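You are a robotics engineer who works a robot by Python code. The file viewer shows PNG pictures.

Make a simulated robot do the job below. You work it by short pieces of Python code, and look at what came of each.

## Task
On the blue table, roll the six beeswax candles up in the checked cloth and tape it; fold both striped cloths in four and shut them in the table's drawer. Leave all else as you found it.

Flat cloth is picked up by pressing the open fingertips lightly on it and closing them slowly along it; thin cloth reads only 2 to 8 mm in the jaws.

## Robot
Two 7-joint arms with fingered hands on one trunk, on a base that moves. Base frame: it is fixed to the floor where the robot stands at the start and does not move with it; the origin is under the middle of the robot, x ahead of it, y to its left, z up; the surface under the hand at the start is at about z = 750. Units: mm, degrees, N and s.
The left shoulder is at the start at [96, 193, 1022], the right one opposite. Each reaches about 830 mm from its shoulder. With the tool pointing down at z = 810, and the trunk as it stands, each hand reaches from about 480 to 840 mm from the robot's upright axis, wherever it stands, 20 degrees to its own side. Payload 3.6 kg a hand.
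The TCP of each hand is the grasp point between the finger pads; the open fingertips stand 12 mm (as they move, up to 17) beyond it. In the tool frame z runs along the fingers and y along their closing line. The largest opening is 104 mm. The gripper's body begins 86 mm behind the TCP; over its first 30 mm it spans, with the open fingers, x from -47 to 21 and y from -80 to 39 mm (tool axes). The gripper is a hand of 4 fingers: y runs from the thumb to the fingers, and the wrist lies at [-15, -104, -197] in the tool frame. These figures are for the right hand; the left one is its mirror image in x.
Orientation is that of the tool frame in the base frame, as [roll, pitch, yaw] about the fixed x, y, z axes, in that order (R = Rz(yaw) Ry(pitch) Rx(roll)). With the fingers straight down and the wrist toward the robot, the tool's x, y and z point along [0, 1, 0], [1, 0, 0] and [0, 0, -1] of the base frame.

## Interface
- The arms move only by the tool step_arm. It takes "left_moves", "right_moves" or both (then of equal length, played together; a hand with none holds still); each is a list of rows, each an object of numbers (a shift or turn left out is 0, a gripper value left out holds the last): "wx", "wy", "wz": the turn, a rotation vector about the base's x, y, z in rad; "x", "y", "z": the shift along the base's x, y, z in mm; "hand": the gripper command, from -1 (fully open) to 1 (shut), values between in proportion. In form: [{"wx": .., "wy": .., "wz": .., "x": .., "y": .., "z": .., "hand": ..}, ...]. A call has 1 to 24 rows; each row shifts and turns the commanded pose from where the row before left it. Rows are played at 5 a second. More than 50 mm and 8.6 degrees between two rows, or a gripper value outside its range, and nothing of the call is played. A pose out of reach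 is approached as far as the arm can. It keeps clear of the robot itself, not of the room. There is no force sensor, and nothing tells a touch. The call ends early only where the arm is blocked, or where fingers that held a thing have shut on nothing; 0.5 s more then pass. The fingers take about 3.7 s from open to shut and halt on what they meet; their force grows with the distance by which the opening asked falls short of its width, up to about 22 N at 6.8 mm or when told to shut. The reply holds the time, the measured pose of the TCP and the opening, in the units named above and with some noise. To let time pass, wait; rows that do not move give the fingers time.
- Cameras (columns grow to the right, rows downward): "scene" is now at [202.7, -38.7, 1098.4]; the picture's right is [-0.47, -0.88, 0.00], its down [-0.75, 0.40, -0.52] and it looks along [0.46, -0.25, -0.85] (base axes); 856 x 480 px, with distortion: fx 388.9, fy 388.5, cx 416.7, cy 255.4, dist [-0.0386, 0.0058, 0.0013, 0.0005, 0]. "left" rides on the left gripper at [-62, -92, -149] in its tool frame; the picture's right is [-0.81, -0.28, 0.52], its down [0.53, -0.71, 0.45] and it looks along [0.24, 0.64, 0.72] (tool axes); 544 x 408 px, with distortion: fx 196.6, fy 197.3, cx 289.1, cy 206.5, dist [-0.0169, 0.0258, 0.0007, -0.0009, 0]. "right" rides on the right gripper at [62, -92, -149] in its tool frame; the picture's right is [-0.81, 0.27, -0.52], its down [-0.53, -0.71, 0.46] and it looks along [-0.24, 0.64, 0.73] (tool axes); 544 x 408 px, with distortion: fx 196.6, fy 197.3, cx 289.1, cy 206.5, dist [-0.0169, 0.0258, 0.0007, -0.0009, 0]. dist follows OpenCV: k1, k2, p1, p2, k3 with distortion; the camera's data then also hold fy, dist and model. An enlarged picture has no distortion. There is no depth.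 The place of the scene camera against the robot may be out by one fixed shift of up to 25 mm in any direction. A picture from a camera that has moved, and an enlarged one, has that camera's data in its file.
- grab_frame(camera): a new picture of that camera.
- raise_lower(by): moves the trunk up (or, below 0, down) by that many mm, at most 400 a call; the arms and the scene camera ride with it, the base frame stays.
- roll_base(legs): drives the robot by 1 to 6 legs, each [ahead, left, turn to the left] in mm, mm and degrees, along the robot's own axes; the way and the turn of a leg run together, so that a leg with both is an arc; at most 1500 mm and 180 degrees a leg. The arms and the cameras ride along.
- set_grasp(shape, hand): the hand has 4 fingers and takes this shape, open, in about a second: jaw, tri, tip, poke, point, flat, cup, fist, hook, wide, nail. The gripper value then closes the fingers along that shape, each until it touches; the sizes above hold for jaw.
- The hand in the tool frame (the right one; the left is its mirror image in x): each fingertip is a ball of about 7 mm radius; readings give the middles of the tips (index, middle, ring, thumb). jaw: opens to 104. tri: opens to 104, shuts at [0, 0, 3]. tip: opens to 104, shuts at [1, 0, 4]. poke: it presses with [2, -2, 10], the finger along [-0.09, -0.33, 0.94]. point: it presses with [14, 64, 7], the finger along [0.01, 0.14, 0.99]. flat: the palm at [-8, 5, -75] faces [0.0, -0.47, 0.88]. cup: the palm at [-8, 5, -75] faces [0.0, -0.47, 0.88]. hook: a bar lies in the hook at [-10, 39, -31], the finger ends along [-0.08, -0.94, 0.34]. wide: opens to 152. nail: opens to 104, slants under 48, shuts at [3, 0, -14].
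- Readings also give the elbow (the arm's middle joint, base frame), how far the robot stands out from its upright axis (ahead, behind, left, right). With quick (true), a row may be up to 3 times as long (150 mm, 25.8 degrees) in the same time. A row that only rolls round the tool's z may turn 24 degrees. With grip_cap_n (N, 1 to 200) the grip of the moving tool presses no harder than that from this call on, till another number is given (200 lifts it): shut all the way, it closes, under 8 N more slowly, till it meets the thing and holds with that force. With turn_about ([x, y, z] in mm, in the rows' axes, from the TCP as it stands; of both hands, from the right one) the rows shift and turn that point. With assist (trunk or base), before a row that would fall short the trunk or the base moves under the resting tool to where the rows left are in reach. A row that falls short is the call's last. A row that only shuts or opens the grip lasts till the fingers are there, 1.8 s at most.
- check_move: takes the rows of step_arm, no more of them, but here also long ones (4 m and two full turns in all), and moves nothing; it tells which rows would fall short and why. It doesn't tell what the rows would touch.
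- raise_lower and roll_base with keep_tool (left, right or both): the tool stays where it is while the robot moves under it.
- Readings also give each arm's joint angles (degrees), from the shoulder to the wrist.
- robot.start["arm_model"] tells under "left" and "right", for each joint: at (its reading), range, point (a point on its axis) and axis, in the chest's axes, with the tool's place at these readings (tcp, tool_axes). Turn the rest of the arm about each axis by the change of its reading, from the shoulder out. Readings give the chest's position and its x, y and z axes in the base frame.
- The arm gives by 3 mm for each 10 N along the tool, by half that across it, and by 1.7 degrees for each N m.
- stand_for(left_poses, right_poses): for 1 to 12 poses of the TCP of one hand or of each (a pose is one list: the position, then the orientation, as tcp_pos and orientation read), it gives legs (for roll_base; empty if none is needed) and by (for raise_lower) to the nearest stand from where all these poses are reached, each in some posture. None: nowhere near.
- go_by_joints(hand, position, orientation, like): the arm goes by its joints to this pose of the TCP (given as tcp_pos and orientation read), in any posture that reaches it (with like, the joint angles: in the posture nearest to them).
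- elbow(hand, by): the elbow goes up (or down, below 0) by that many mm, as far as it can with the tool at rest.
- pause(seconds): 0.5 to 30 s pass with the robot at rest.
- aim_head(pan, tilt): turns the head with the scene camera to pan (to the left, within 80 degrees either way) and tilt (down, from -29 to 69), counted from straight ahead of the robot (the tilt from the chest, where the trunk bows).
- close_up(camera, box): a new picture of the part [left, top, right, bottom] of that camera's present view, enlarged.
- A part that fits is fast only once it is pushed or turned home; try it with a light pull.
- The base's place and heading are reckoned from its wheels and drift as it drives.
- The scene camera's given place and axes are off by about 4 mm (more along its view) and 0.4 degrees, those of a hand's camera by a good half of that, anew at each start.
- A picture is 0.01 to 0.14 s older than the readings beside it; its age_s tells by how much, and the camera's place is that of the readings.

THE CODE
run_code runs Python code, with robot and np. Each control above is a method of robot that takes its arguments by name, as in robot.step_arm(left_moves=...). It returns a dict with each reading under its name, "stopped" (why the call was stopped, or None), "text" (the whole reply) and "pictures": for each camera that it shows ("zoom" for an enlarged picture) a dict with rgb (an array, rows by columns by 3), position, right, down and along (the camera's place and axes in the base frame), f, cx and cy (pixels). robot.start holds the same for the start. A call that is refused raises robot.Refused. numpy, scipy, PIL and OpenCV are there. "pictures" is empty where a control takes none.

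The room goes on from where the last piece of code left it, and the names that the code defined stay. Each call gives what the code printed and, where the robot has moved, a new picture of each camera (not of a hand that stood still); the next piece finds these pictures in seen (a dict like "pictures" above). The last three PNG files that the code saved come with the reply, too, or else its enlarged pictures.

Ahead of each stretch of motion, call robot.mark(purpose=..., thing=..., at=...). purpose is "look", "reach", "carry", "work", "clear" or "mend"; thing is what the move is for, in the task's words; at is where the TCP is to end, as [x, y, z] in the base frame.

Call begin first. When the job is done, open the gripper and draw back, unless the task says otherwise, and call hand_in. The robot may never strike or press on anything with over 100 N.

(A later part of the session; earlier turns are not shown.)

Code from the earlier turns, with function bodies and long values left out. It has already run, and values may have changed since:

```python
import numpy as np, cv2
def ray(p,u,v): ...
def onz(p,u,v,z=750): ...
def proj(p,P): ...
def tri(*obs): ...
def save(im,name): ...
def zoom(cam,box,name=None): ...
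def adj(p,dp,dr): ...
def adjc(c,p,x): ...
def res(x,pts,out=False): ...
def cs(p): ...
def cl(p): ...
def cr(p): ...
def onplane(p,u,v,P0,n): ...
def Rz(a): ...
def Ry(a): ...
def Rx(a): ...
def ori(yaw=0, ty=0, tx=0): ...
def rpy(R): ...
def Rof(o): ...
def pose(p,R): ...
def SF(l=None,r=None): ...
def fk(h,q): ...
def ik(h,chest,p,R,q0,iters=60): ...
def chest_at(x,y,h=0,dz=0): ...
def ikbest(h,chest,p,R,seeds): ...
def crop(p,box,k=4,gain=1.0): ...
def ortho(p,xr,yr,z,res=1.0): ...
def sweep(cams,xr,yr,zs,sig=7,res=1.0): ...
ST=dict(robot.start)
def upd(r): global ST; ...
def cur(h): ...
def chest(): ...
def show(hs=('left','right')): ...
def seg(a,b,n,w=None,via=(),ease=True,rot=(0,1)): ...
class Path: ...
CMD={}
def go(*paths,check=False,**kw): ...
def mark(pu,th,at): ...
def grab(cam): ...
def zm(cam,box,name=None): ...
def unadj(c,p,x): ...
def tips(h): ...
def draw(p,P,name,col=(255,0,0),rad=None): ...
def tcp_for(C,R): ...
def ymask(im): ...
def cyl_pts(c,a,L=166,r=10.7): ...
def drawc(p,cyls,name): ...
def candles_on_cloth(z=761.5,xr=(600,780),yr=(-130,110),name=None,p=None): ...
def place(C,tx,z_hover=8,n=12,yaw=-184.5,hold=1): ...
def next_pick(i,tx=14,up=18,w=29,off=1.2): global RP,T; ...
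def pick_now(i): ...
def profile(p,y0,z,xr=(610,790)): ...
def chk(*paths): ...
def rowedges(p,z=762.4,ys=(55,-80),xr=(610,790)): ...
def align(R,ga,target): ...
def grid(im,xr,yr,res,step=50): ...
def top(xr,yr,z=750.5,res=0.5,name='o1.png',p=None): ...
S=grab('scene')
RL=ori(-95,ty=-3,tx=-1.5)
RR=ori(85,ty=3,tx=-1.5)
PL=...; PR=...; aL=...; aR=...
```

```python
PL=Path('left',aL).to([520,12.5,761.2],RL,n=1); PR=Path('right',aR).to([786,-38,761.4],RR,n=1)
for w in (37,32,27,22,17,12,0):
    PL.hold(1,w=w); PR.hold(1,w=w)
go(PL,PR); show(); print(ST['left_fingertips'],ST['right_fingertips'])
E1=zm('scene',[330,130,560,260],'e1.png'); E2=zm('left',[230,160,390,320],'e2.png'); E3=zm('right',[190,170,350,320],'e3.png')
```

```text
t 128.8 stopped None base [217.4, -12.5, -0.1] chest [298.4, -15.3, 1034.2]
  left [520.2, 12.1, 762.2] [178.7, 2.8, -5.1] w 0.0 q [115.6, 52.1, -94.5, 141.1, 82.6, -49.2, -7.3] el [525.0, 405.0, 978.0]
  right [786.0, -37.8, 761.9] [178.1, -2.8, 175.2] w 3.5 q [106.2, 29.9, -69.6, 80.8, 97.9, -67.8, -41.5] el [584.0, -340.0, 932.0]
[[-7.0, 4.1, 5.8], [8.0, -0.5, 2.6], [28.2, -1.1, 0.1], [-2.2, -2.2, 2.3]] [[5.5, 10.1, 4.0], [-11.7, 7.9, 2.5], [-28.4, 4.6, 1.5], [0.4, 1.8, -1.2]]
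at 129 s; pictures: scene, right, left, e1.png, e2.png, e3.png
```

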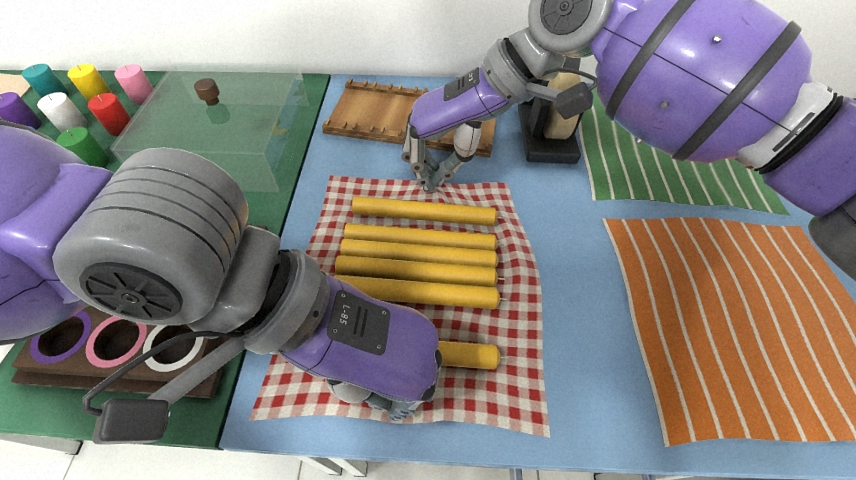

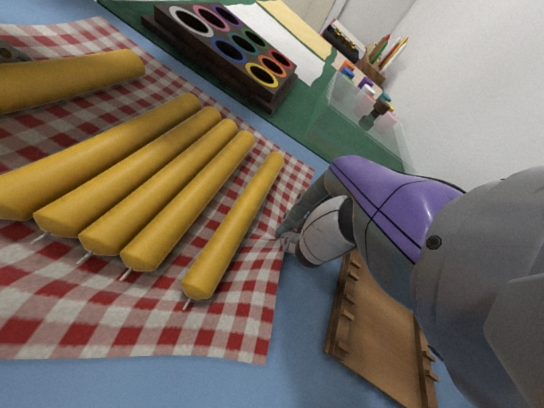

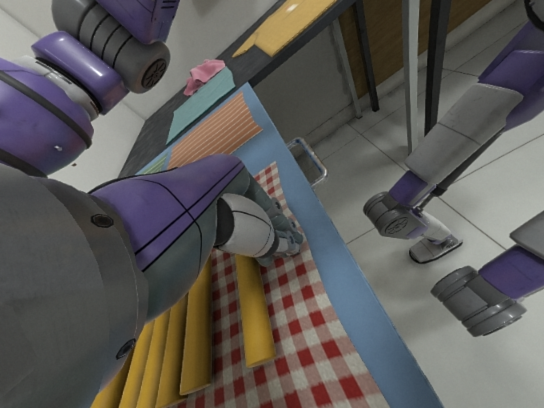

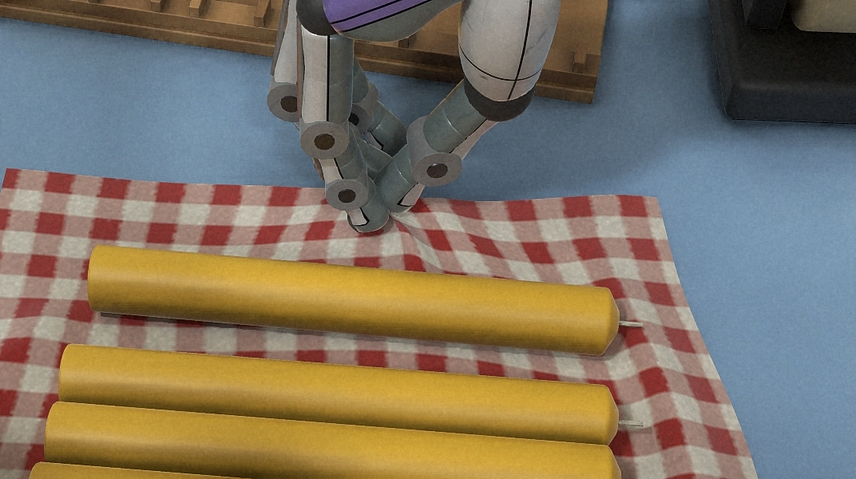

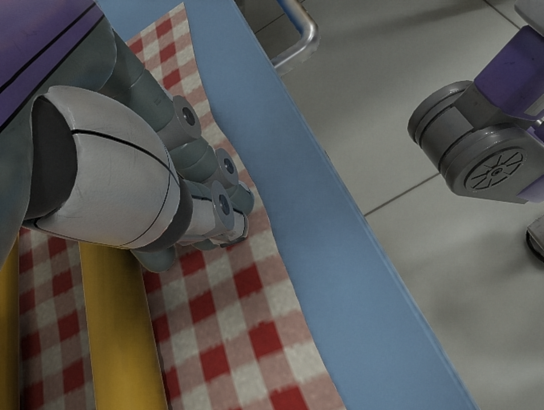

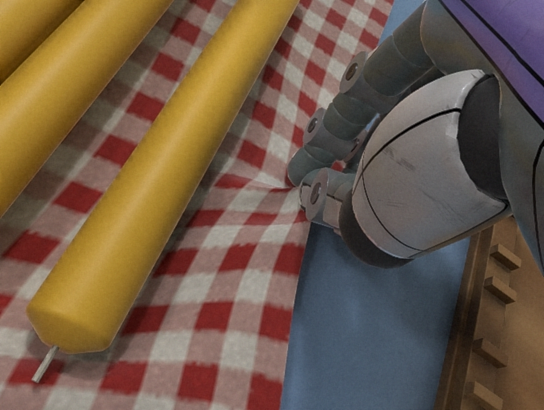

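```python
E1=zm('scene',[300,350,520,460],'e1.png'); E2=zm('left',[255,205,325,275],'e2.png'); print(tips('left'),tips('right'))
```

```text
[[512.6   8.5 756.8]
 [528.1  11.8 759.2]
 [548.3  10.7 760.7]
 [518.1  14.4 760. ]] [[781.2 -27.1 758.5]
 [798.2 -30.8 759.1]
 [814.6 -35.5 759.2]
 [785.8 -36.  763.2]]
at 129 s; pictures: e1.png, e2.png
```

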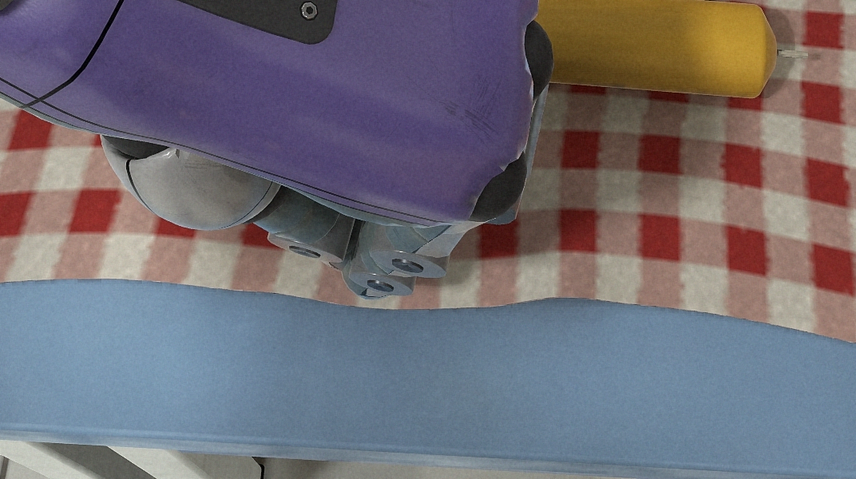

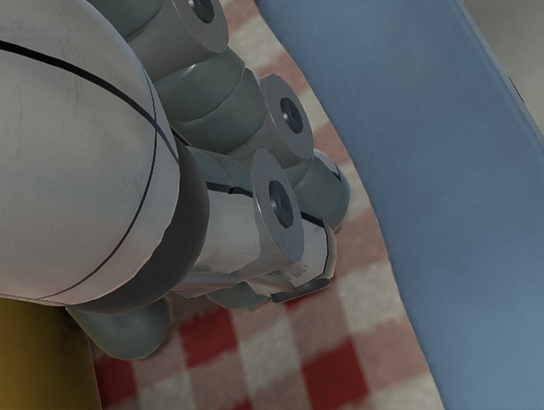

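```python
mark('work','checked cloth',[762,-36,812])
PR=Path('right').to([762,-36,812],ori(85,ty=3,tx=-8),n=9,via=[[783,-38,795]])
PL=Path('left').to([520,12,768],RL,n=2,w=50).hold(7)
go(PL,PR); show()
E1=zm('scene',[290,130,580,330],'e1.png')
```

```text
t 131.0 stopped None base [217.4, -12.5, -0.1] chest [298.5, -15.4, 1034.2]
  left [519.8, 12.0, 767.3] [178.7, 2.9, -5.1] w 49.1 q [116.1, 52.1, -93.9, 141.4, 83.5, -49.6, -7.0] el [525.0, 406.0, 981.0]
  right [761.7, -36.7, 811.0] [172.0, -3.1, 175.2] w 1.2 q [105.8, 35.3, -64.6, 90.7, 101.3, -67.2, -37.0] el [571.0, -367.0, 937.0]
at 131 s; pictures: scene, right, left, e1.png
```

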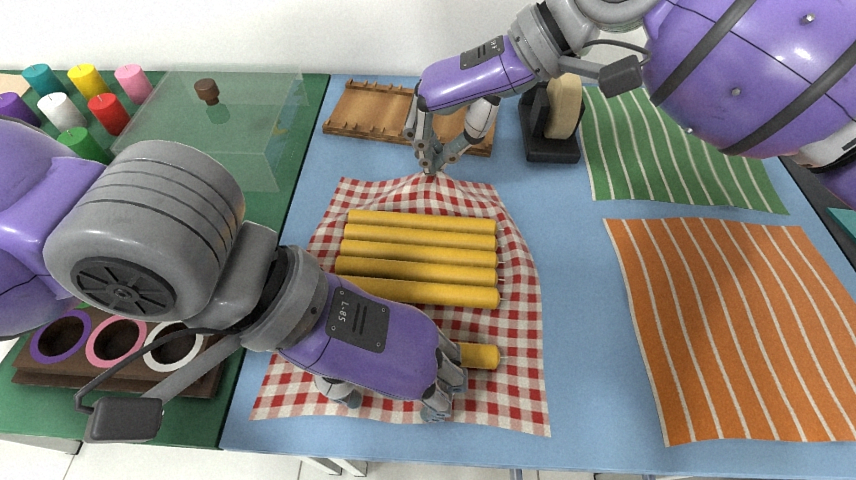

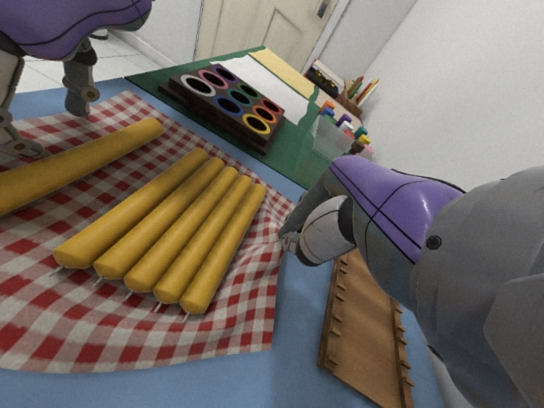

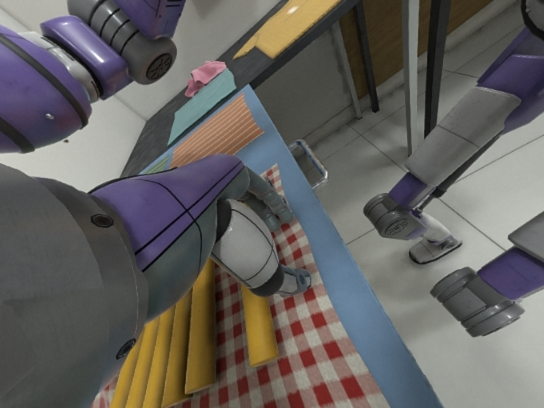

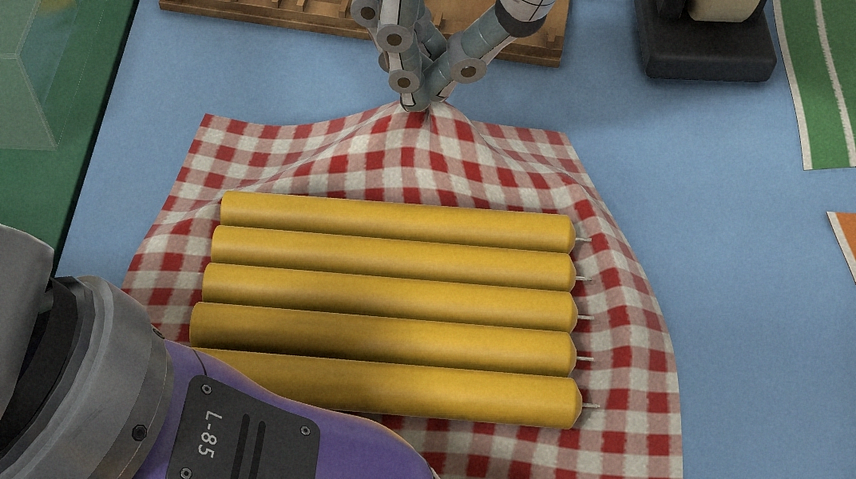

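```python
mark('work','beeswax candles in the checked cloth',[586,5,761])
RF=ori(-108,ty=10,tx=-0.7)
PL=Path('left').to([519,5,765],RF,n=4,w=104).to([586,5,764],RF,n=10).to([586,5,761],RF,n=1)
PR=Path('right').hold(11).by([2,0,-3],n=3)
t=chk(PL,PR)
if 'every row' in t:
    go(PL,PR); show(); print(tips('left'))
    E1=zm('scene',[290,130,580,380],'e1.png')
```

```text
every row is in reach
left fingertips at the last pose, as now bent (base frame): [[571.0, -24.0, 757.0], [587.0, -29.0, 760.0], [602.0, -34.0, 766.0], [597.0, 36.0, 758.0]]
right fingertips at the last pose, as now bent (base frame): [[761.0, -26.0, 805.0], [777.0, -30.0, 805.0], [793.0, -36.0, 807.0], [766.0, -35.0, 809.0]]
t 134.6 stopped None base [217.3, -12.5, -0.1] chest [298.4, -15.2, 1033.9]
  left [587.2, 4.5, 761.2] [178.6, -7.6, -16.4] w 97.9 q [118.5, 48.6, -94.9, 130.0, 91.2, -47.7, -32.2] el [540.0, 392.0, 987.0]
  right [764.1, -36.1, 807.8] [172.0, -3.1, 175.2] w 1.2 q [105.6, 34.9, -64.7, 89.9, 101.2, -67.2, -37.7] el [571.0, -365.0, 935.0]
[[566.3 -48.5 758.7]
 [581.4 -56.  760.3]
 [596.  -60.3 766.2]
 [604.8  62.1 757.8]]
at 135 s; pictures: scene, right, left, e1.png
```

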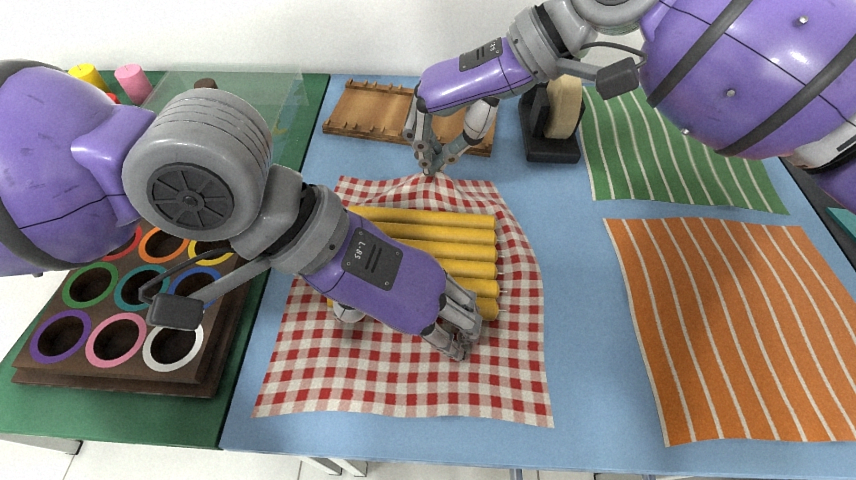

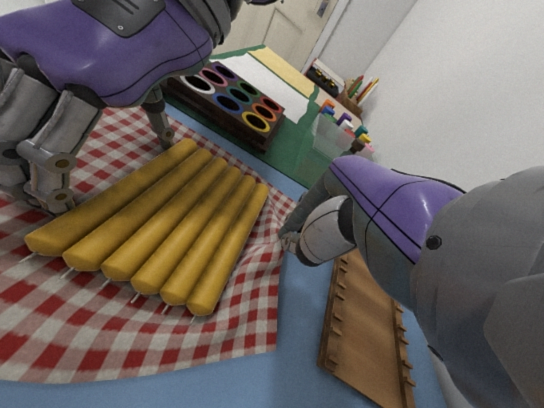

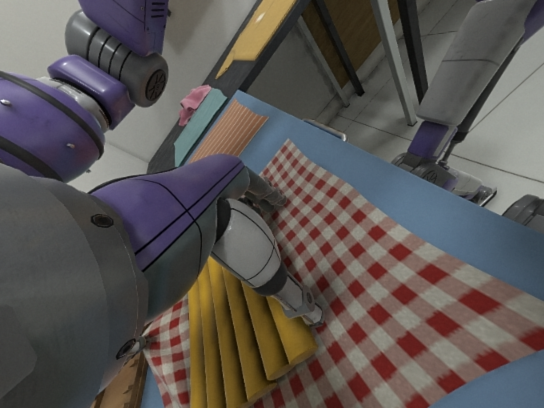

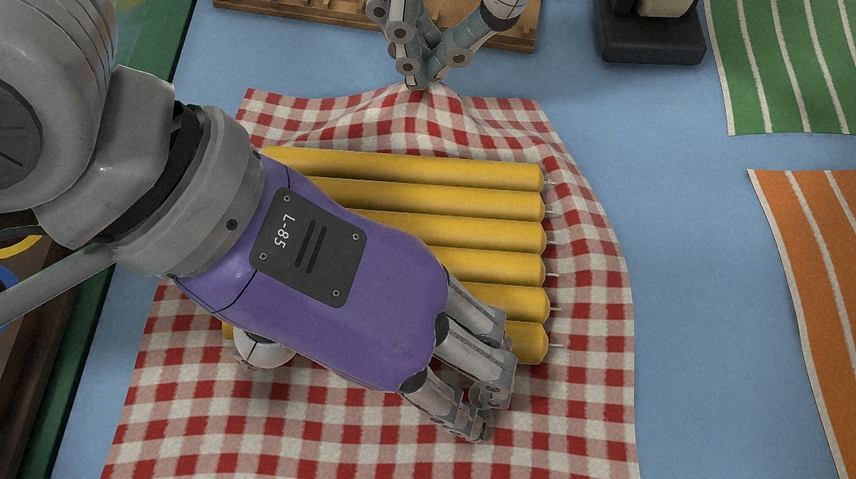

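```python
show()
mark('work','beeswax candles in the checked cloth',[700,-28,846])
PR=Path('right').to([704,-28,840],ori(85,ty=15,tx=-15),n=10,via=[[742,-33,830]])
t=chk(PR)
if 'every row' in t:
    go(PR); show()
    E1=zm('scene',[290,110,580,380],'e1.png')
```

```text
t 134.6 stopped None base [217.3, -12.5, -0.1] chest [298.4, -15.2, 1033.9]
  left [587.2, 4.5, 761.2] [178.6, -7.6, -16.4] w 97.9 q [118.5, 48.6, -94.9, 130.0, 91.2, -47.7, -32.2] el [540.0, 392.0, 987.0]
  right [764.1, -36.1, 807.8] [172.0, -3.1, 175.2] w 1.2 q [105.6, 34.9, -64.7, 89.9, 101.2, -67.2, -37.7] el [571.0, -365.0, 935.0]
every row is in reach
right fingertips at the last pose, as now bent (base frame): [[700.0, -18.0, 839.0], [716.0, -21.0, 836.0], [732.0, -26.0, 834.0], [706.0, -27.0, 841.0]]
t 138.4 stopped None base [217.4, -12.5, 0.0] chest [298.4, -15.2, 1034.3]
  left [587.3, 4.7, 761.2] [178.7, -7.6, -16.4] w 94.4 q [118.4, 48.6, -94.9, 130.0, 91.0, -47.7, -32.2] el [540.0, 392.0, 987.0]
  right [704.4, -28.5, 840.0] [164.7, -14.5, 179.0] w 0.0 q [102.7, 38.4, -60.9, 96.2, 113.1, -69.1, -33.6] el [558.0, -382.0, 929.0]
at 139 s; pictures: scene, right, left, e1.png
```

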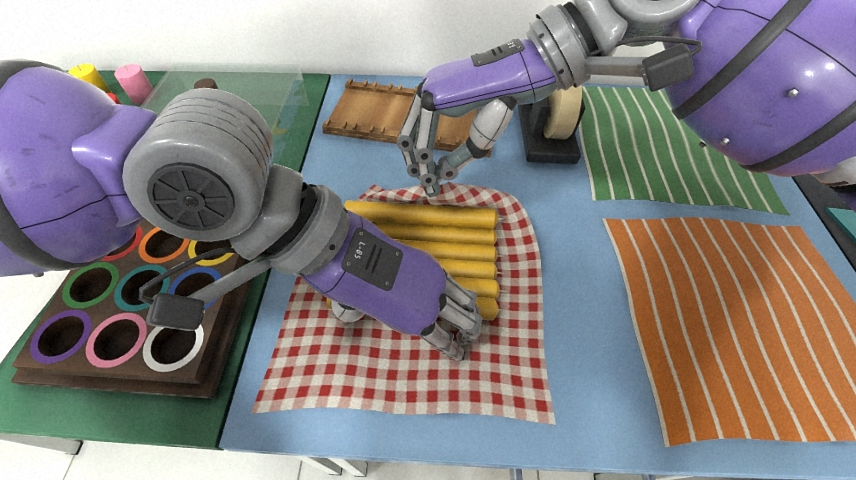

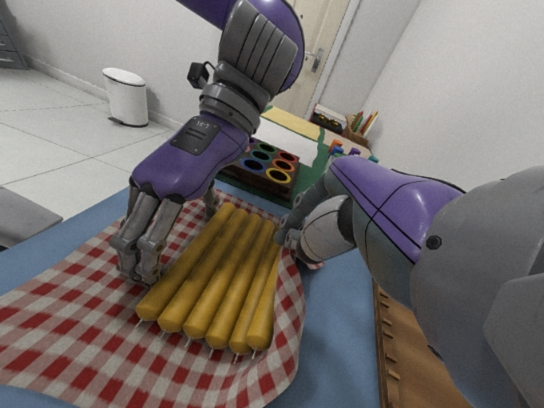

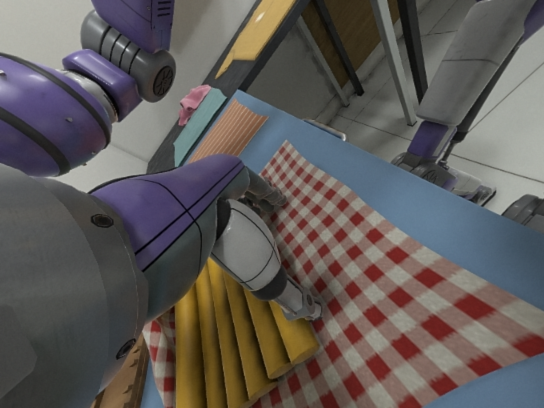

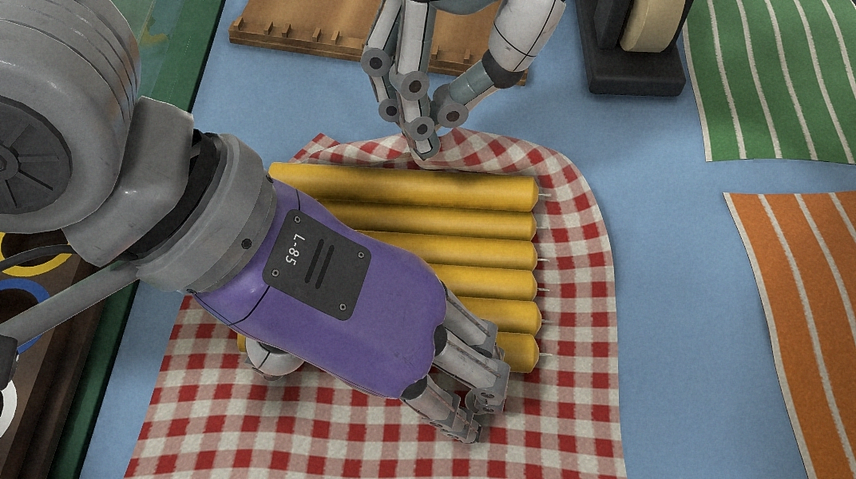

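```python
E2=zm('left',[120,220,380,408],'e2.png'); E3=zm('right',[120,180,340,390],'e3.png'); print(ST['right_fingertips'])
```

```text
[[9.5, 0.9, 1.7], [-12.7, 6.8, 3.3], [-28.2, 2.9, 0.4], [-0.5, 5.5, -1.3]]
at 141 s; pictures: e2.png, e3.png
```

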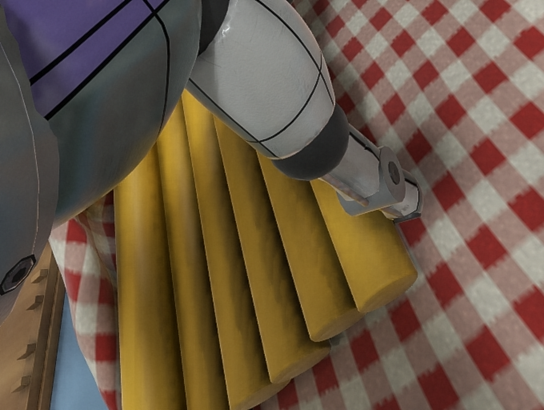

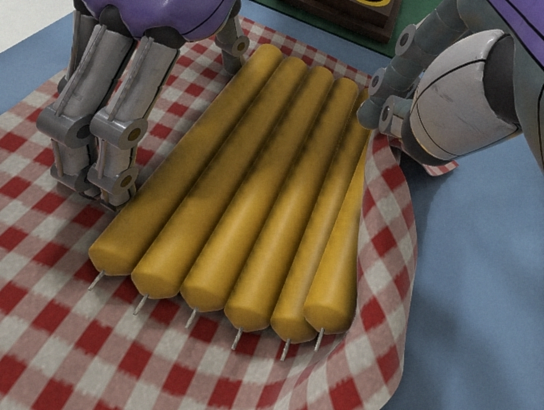

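```python
PR=Path('right').to([672,-22,856],ori(85,ty=22,tx=-20),n=7)
t=chk(PR)
if 'every row' in t:
    go(PR); show(); print(ST['right_fingertips'])
    E1=zm('scene',[290,110,580,380],'e1.png'); E3=zm('right',[140,170,360,380],'e3.png')
```

```text
every row is in reach
right fingertips at the last pose, as now bent (base frame): [[665.0, -21.0, 857.0], [683.0, -14.0, 852.0], [699.0, -18.0, 847.0], [674.0, -17.0, 860.0]]
t 146.0 stopped None base [217.3, -12.5, -0.1] chest [298.4, -15.3, 1034.3]
  left [588.0, 4.7, 761.4] [178.9, -7.7, -16.5] w 93.6 q [118.6, 48.5, -94.9, 129.9, 91.0, -47.9, -32.2] el [541.0, 391.0, 987.0]
  right [672.3, -21.9, 856.8] [158.5, -20.8, -177.1] w 0.0 q [99.2, 39.4, -57.8, 99.1, 119.9, -69.3, -32.6] el [549.0, -387.0, 917.0]
[[6.6, 0.9, 1.0], [-12.7, 6.8, 3.3], [-28.2, 2.9, 0.4], [-0.5, 5.8, -1.7]]
at 147 s; pictures: scene, right, e1.png, e3.png
```

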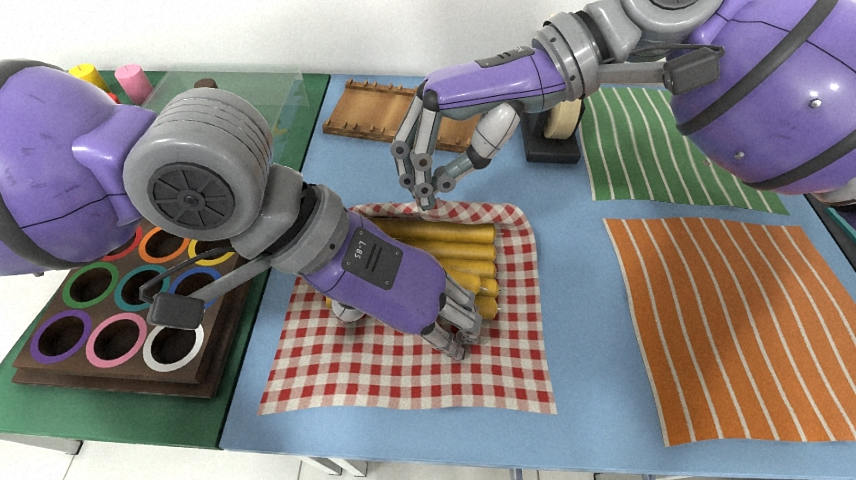

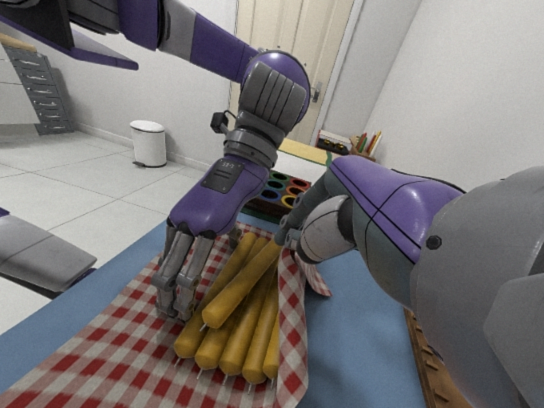

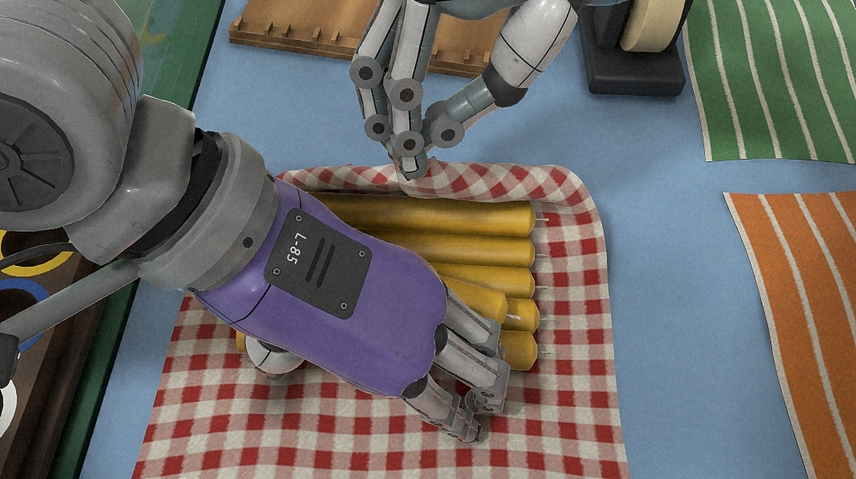

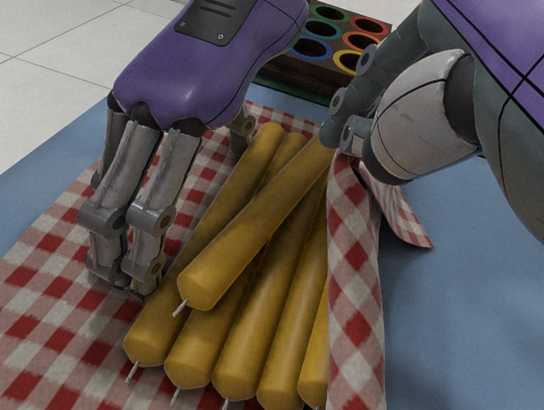

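```python
Lf=grab('left'); save(cv2.resize(Lf['rgb'],None,fx=1.5,fy=1.5),'e2.png')
E2=zm('left',[90,200,370,408],'e4.png')
print(tri((E3,176,313),(E1,521,317)))
for a,b in [((127,380),(553,351)),((172,400),(554,315))]: print(tri((E3,*a),(E1,*b)))
Q=top((480,800),(-200,160),res=0.45)
```

```text
(array([619.9, -78.7, 785.4]), [1.0, 1.0])
(array([609.6, -98.7, 764.9]), [1.2, 1.2])
(array([ 631.1, -101.8,  767.8]), [0.8, 0.8])
at 150 s; pictures: e2.png, e4.png, o1.png
```

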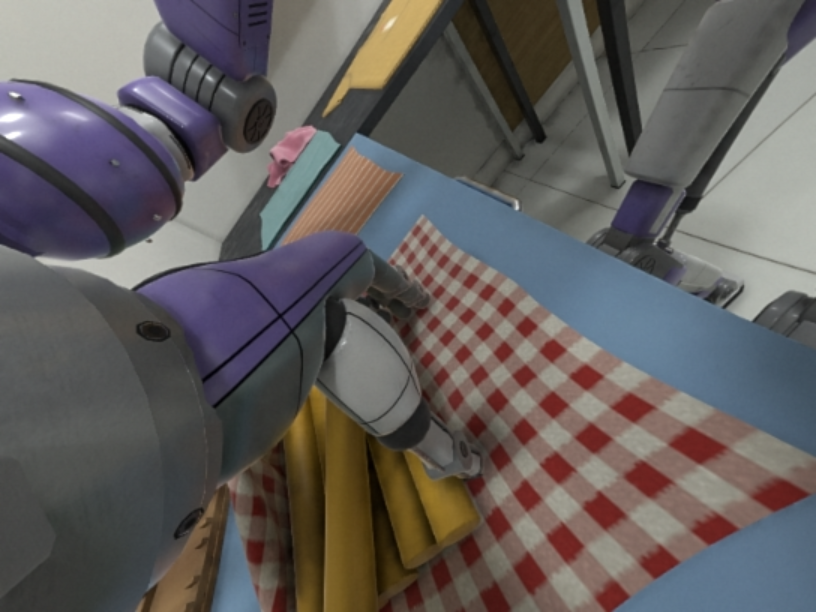

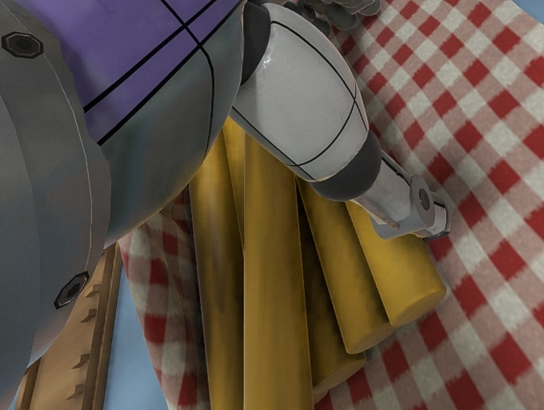

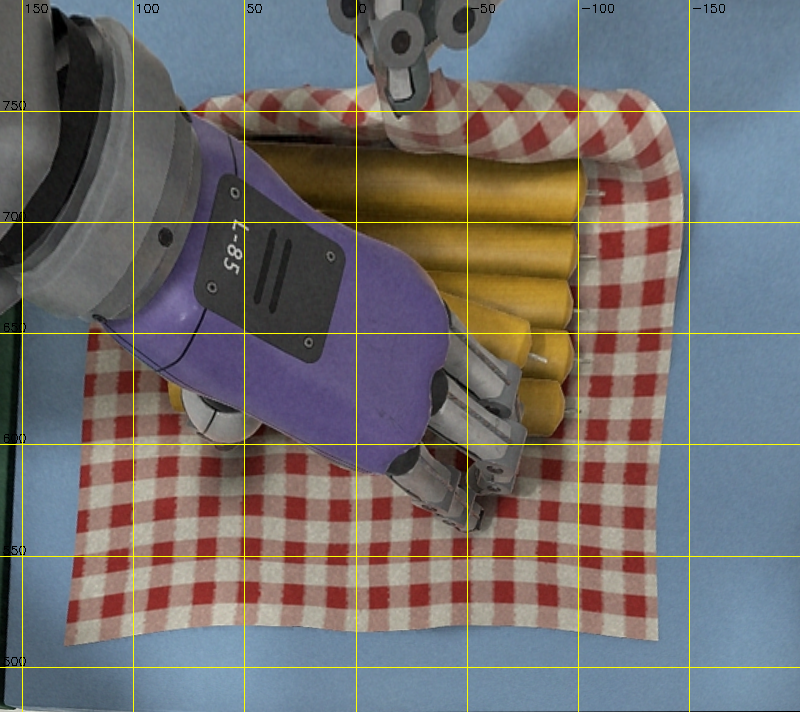

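```python
pL,RLc=cur('left'); RF=ori(-108,ty=9,tx=-0.7)
PL=Path('left').to([588,5,763.5],RF,n=1).to([600,4,763.5],RF,n=3).to([600,4,759.5],RF,n=1).hold(7)
PR=Path('right').to([688,-18,852],n=4).hold(1).to([672,-6,872],ori(85,ty=25,tx=-20),n=7)
t=chk(PL,PR)
if 'every row' in t:
    go(PL,PR); show(); print(tips('left'))
    E1=zm('scene',[290,110,580,380],'e1.png'); E3=zm('right',[140,170,360,408],'e3.png')
```

```text
every row is in reach
left fingertips at the last pose, as now bent (base frame): [[578.0, -48.0, 756.0], [593.0, -56.0, 757.0], [609.0, -60.0, 764.0], [617.0, 57.0, 756.0]]
right fingertips at the last pose, as now bent (base frame): [[665.0, -5.0, 873.0], [682.0, 2.0, 866.0], [698.0, -1.0, 861.0], [674.0, -1.0, 875.0]]
t 155.5 stopped None base [217.4, -12.5, -0.1] chest [298.4, -15.3, 1033.9]
  left [599.6, 3.8, 760.7] [179.3, -9.4, -17.8] w 93.2 q [118.4, 47.9, -94.4, 128.2, 91.4, -48.1, -35.2] el [543.0, 389.0, 986.0]
  right [671.8, -5.8, 870.9] [158.4, -23.0, -176.0] w 0.0 q [101.9, 36.5, -59.1, 97.0, 121.4, -70.0, -30.2] el [562.0, -374.0, 924.0]
[[577.8 -47.8 755.5]
 [592.5 -56.6 759.4]
 [606.4 -60.1 766. ]
 [617.4  57.4 757.7]]
at 157 s; pictures: scene, right, left, e1.png, e3.png
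```

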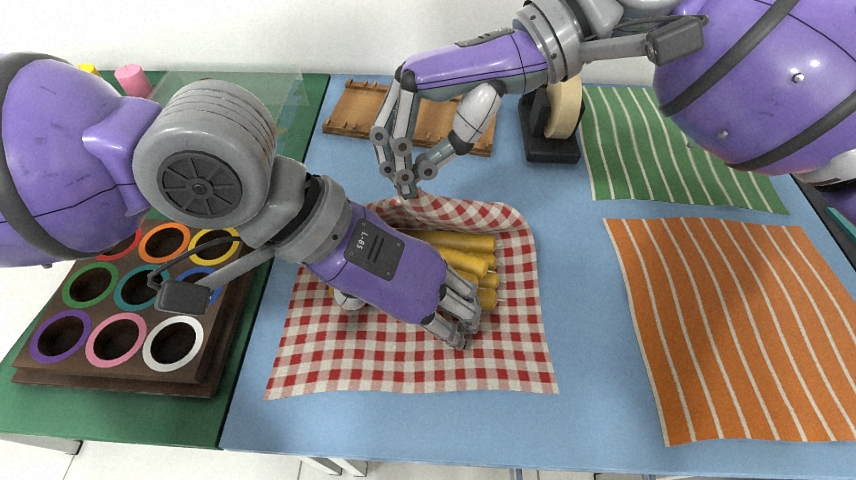

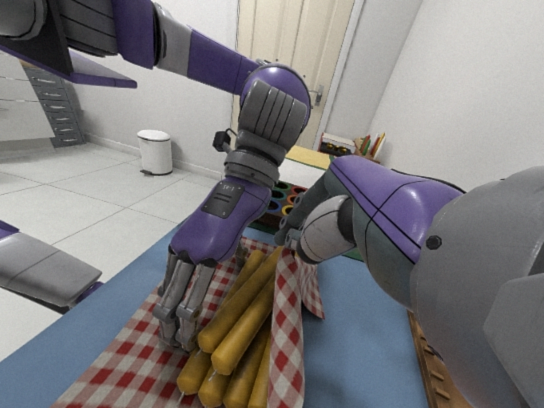

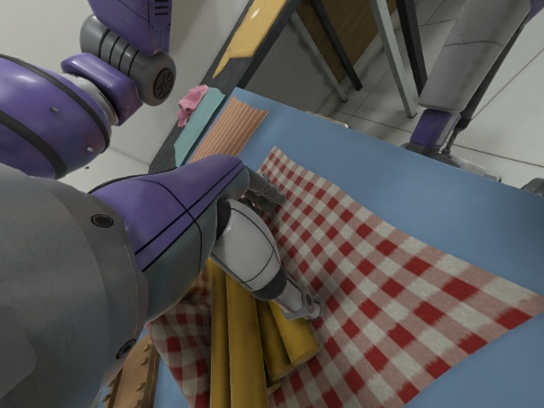

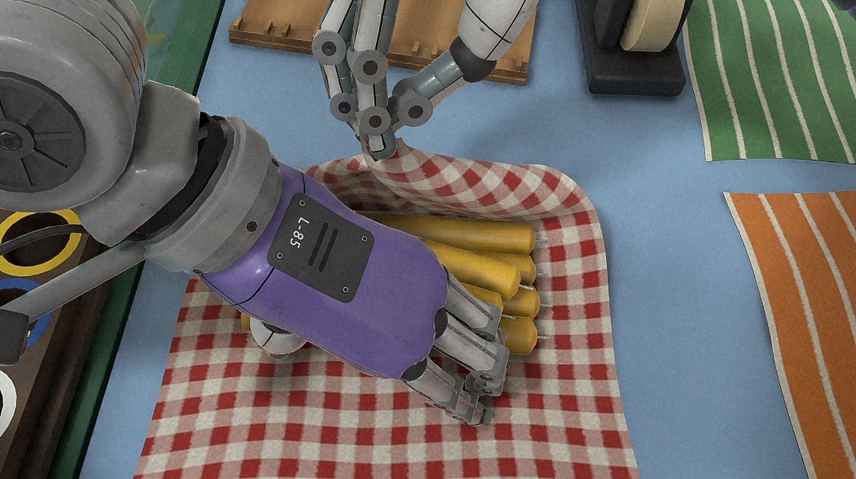

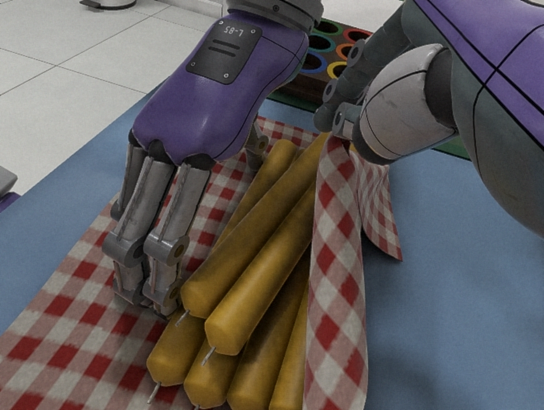

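```python
PL=Path('left',CMD['left']).by([0,0,-1],n=1)
PR=Path('right').to([662,4,892],ori(85,ty=25,tx=-20),n=7)
t=chk(PR)
if 'every row' in t:
    go(PL,PR); show(); print(tips('left'))
    E1=zm('scene',[290,110,580,400],'e1.png'); E3=zm('right',[140,200,360,408],'e3.png'); E2=zm('left',[90,200,370,408],'e2.png')
```

```text
every row is in reach
right fingertips at the last pose, as now bent (base frame): [[655.0, 5.0, 894.0], [672.0, 12.0, 888.0], [688.0, 9.0, 882.0], [664.0, 9.0, 896.0]]
t 160.6 stopped None base [217.4, -12.5, -0.1] chest [298.4, -15.2, 1033.9]
  left [599.8, 3.9, 760.0] [179.5, -9.5, -17.8] w 90.9 q [118.4, 47.9, -94.4, 128.2, 91.2, -48.2, -35.2] el [543.0, 389.0, 986.0]
  right [661.8, 3.5, 893.1] [157.8, -23.6, -175.9] w 0.0 q [103.5, 36.0, -58.3, 99.3, 121.7, -69.5, -25.9] el [566.0, -371.0, 930.0]
[[577.  -50.2 757.8]
 [592.7 -56.5 758.5]
 [607.8 -62.4 765.1]
 [616.   57.7 758.9]]
at 162 s; pictures: scene, right, e1.png, e3.png, e2.png
```

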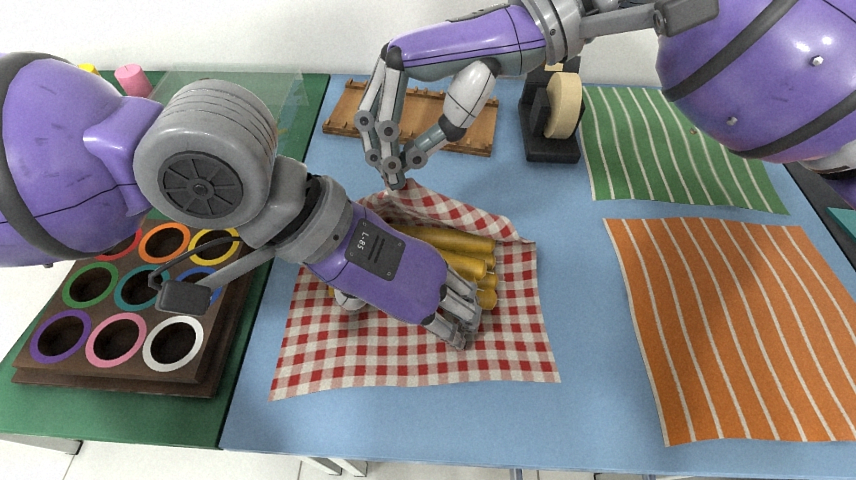

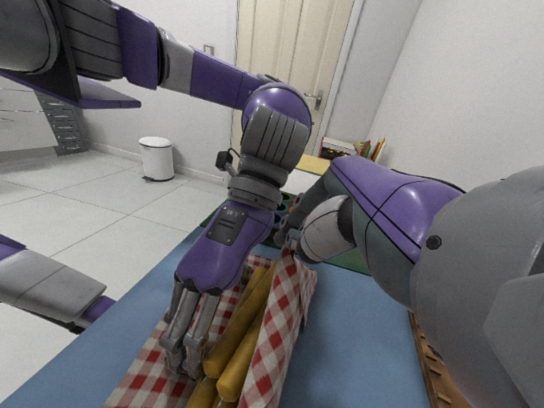

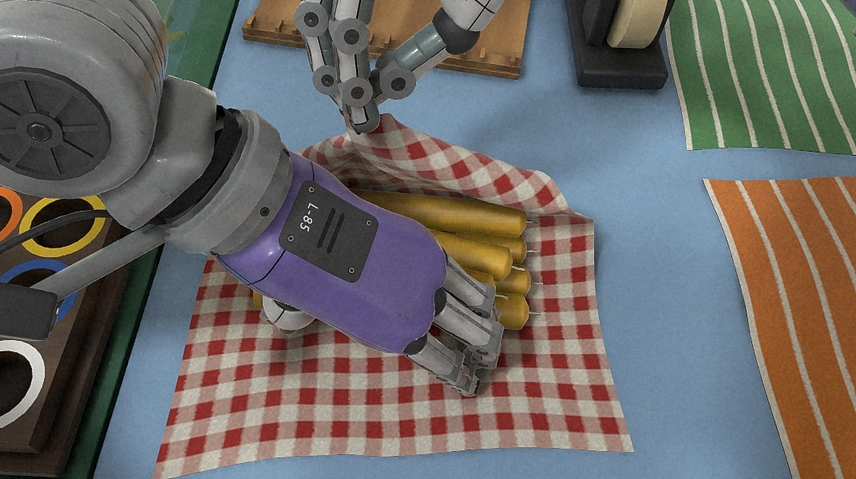

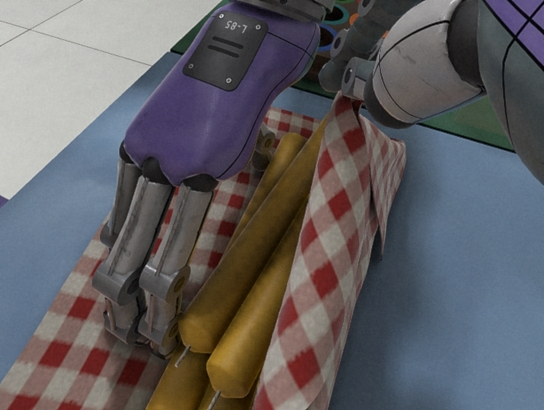

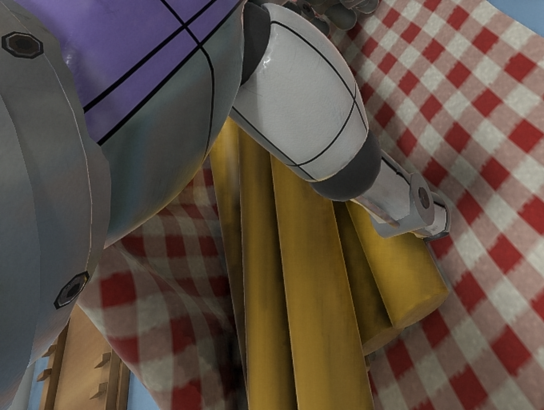

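```python
W2=zm('scene',[430,215,530,325],'w2.png'); W1=zm('right',[170,300,290,408],'w1.png')
for n,pp in dict(top1=[(300,170),(322,405)],top2=[(255,140),(272,405)],bot1=[(385,250),(420,305)]).items():
    z=762.8 if n=='bot1' else 783
    A=onz(E2,*pp[0],z);B=onz(E2,*pp[1],z); print(n,A,B,np.degrees(np.arctan2(*(B-A)[1::-1])))
S=grab('scene'); print('near edge',[onz(S,*uv,751) for uv in [(269,401),(400,385),(560,382)]])
```

```text
top1 [644.5  11.9 783. ] [671.   80.6 783. ] 68.9113164415155
top2 [663.8 -25.9 783. ] [693.4  68.8 783. ] 72.67818070572457
bot1 [638.8  54.1 762.8] [636.4  76.1 762.8] 96.2683347764389
near edge [array([521.6, 122.2, 751. ]), array([536.8,   4.5, 751. ]), array([ 539.6, -143.5,  751. ])]
at 165 s; pictures: w2.png, w1.png
```

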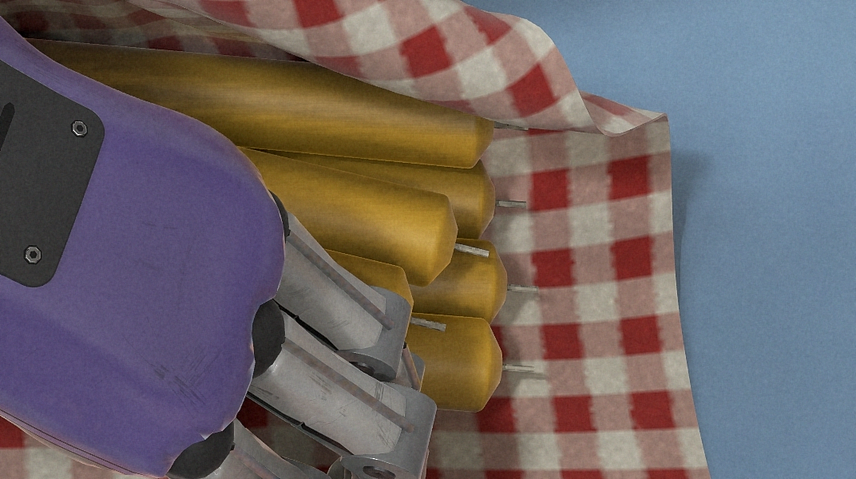

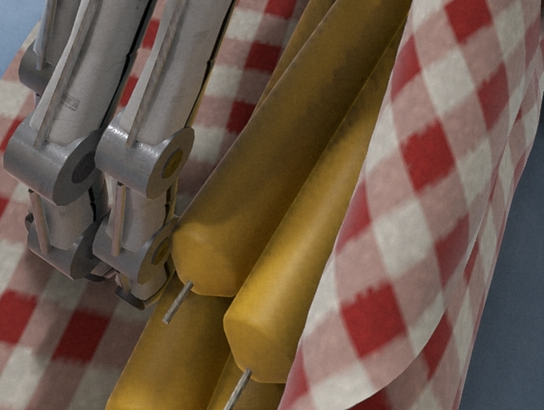

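```python
PR=Path('right').to([672,48,886],ori(85,ty=27,tx=-25),n=8)
t=chk(PR)
if 'every row' in t:
    go(PR); show()
    E1=zm('scene',[290,110,580,400],'e1.png'); E2=zm('left',[90,200,370,408],'e2.png')
```

```text
every row is in reach
right fingertips at the last pose, as now bent (base frame): [[665.0, 49.0, 887.0], [682.0, 57.0, 881.0], [698.0, 54.0, 875.0], [674.0, 53.0, 889.0]]
t 169.6 stopped None base [217.4, -12.4, 0.0] chest [298.3, -15.2, 1034.0]
  left [600.0, 4.1, 760.1] [179.5, -9.4, -17.7] w 91.7 q [118.4, 47.9, -94.4, 128.1, 91.2, -48.2, -35.1] el [543.0, 389.0, 986.0]
  right [671.4, 48.4, 885.7] [152.4, -24.3, -172.7] w 0.0 q [102.0, 29.0, -59.4, 93.5, 122.2, -66.3, -29.8] el [579.0, -338.0, 916.0]
at 171 s; pictures: scene, right, e1.png, e2.png
```

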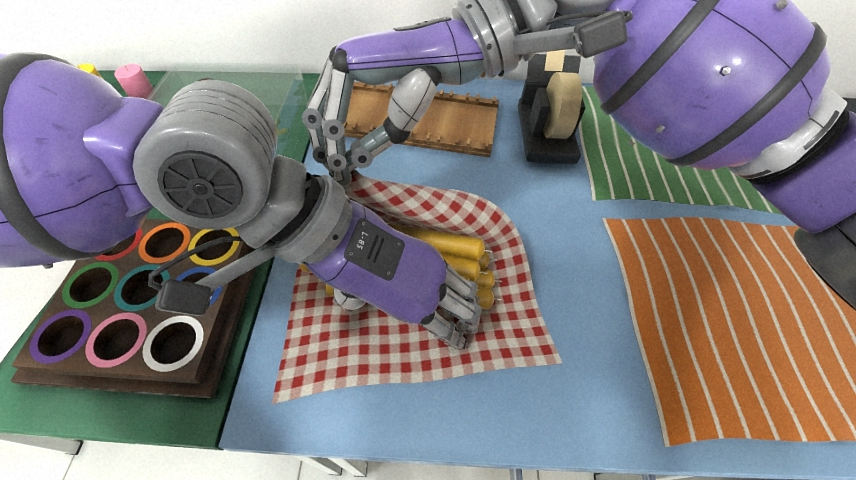

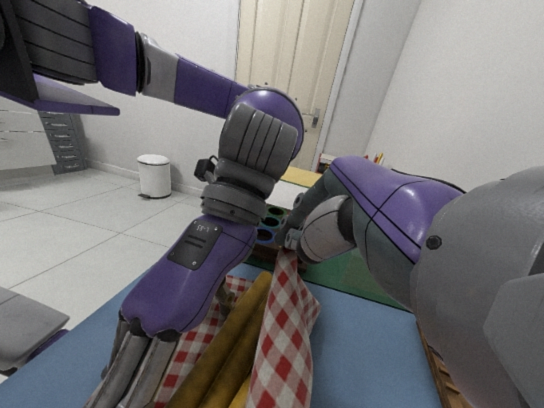

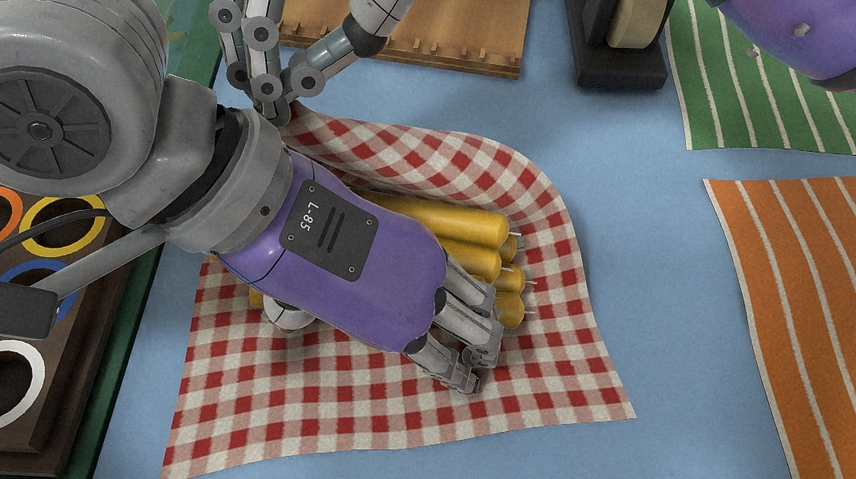

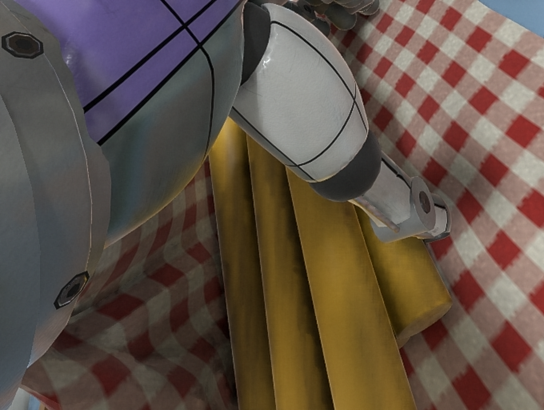

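```python
mark('mend','beeswax candles in the checked cloth',[750,-22,872])
PR=Path('right').to([750,-22,872],ori(85,ty=12,tx=-12),n=12,via=[[690,-15,895]])
t=chk(PR)
if 'every row' in t:
    go(PR); show()
    E1=zm('scene',[270,110,600,420],'e1.png'); E2=zm('left',[90,200,370,408],'e2.png'); E3=zm('right',[100,170,360,408],'e3.png')
```

```text
every row is in reach
right fingertips at the last pose, as now bent (base frame): [[744.0, -20.0, 872.0], [763.0, -15.0, 868.0], [778.0, -21.0, 867.0], [753.0, -17.0, 875.0]]
t 174.4 stopped None base [217.4, -12.5, 0.0] chest [298.4, -15.2, 1033.2]
  left [600.2, 3.1, 761.4] [178.6, -9.5, -17.7] w 97.5 q [118.2, 48.2, -94.0, 128.1, 92.1, -47.7, -36.0] el [542.0, 389.9, 985.0]
  right [750.4, -22.4, 871.9] [167.8, -11.7, 177.4] w 0.0 q [110.8, 32.4, -62.3, 85.4, 112.2, -73.6, -34.4] el [585.0, -352.9, 958.0]
at 176 s; pictures: scene, right, e1.png, e2.png, e3.png
```

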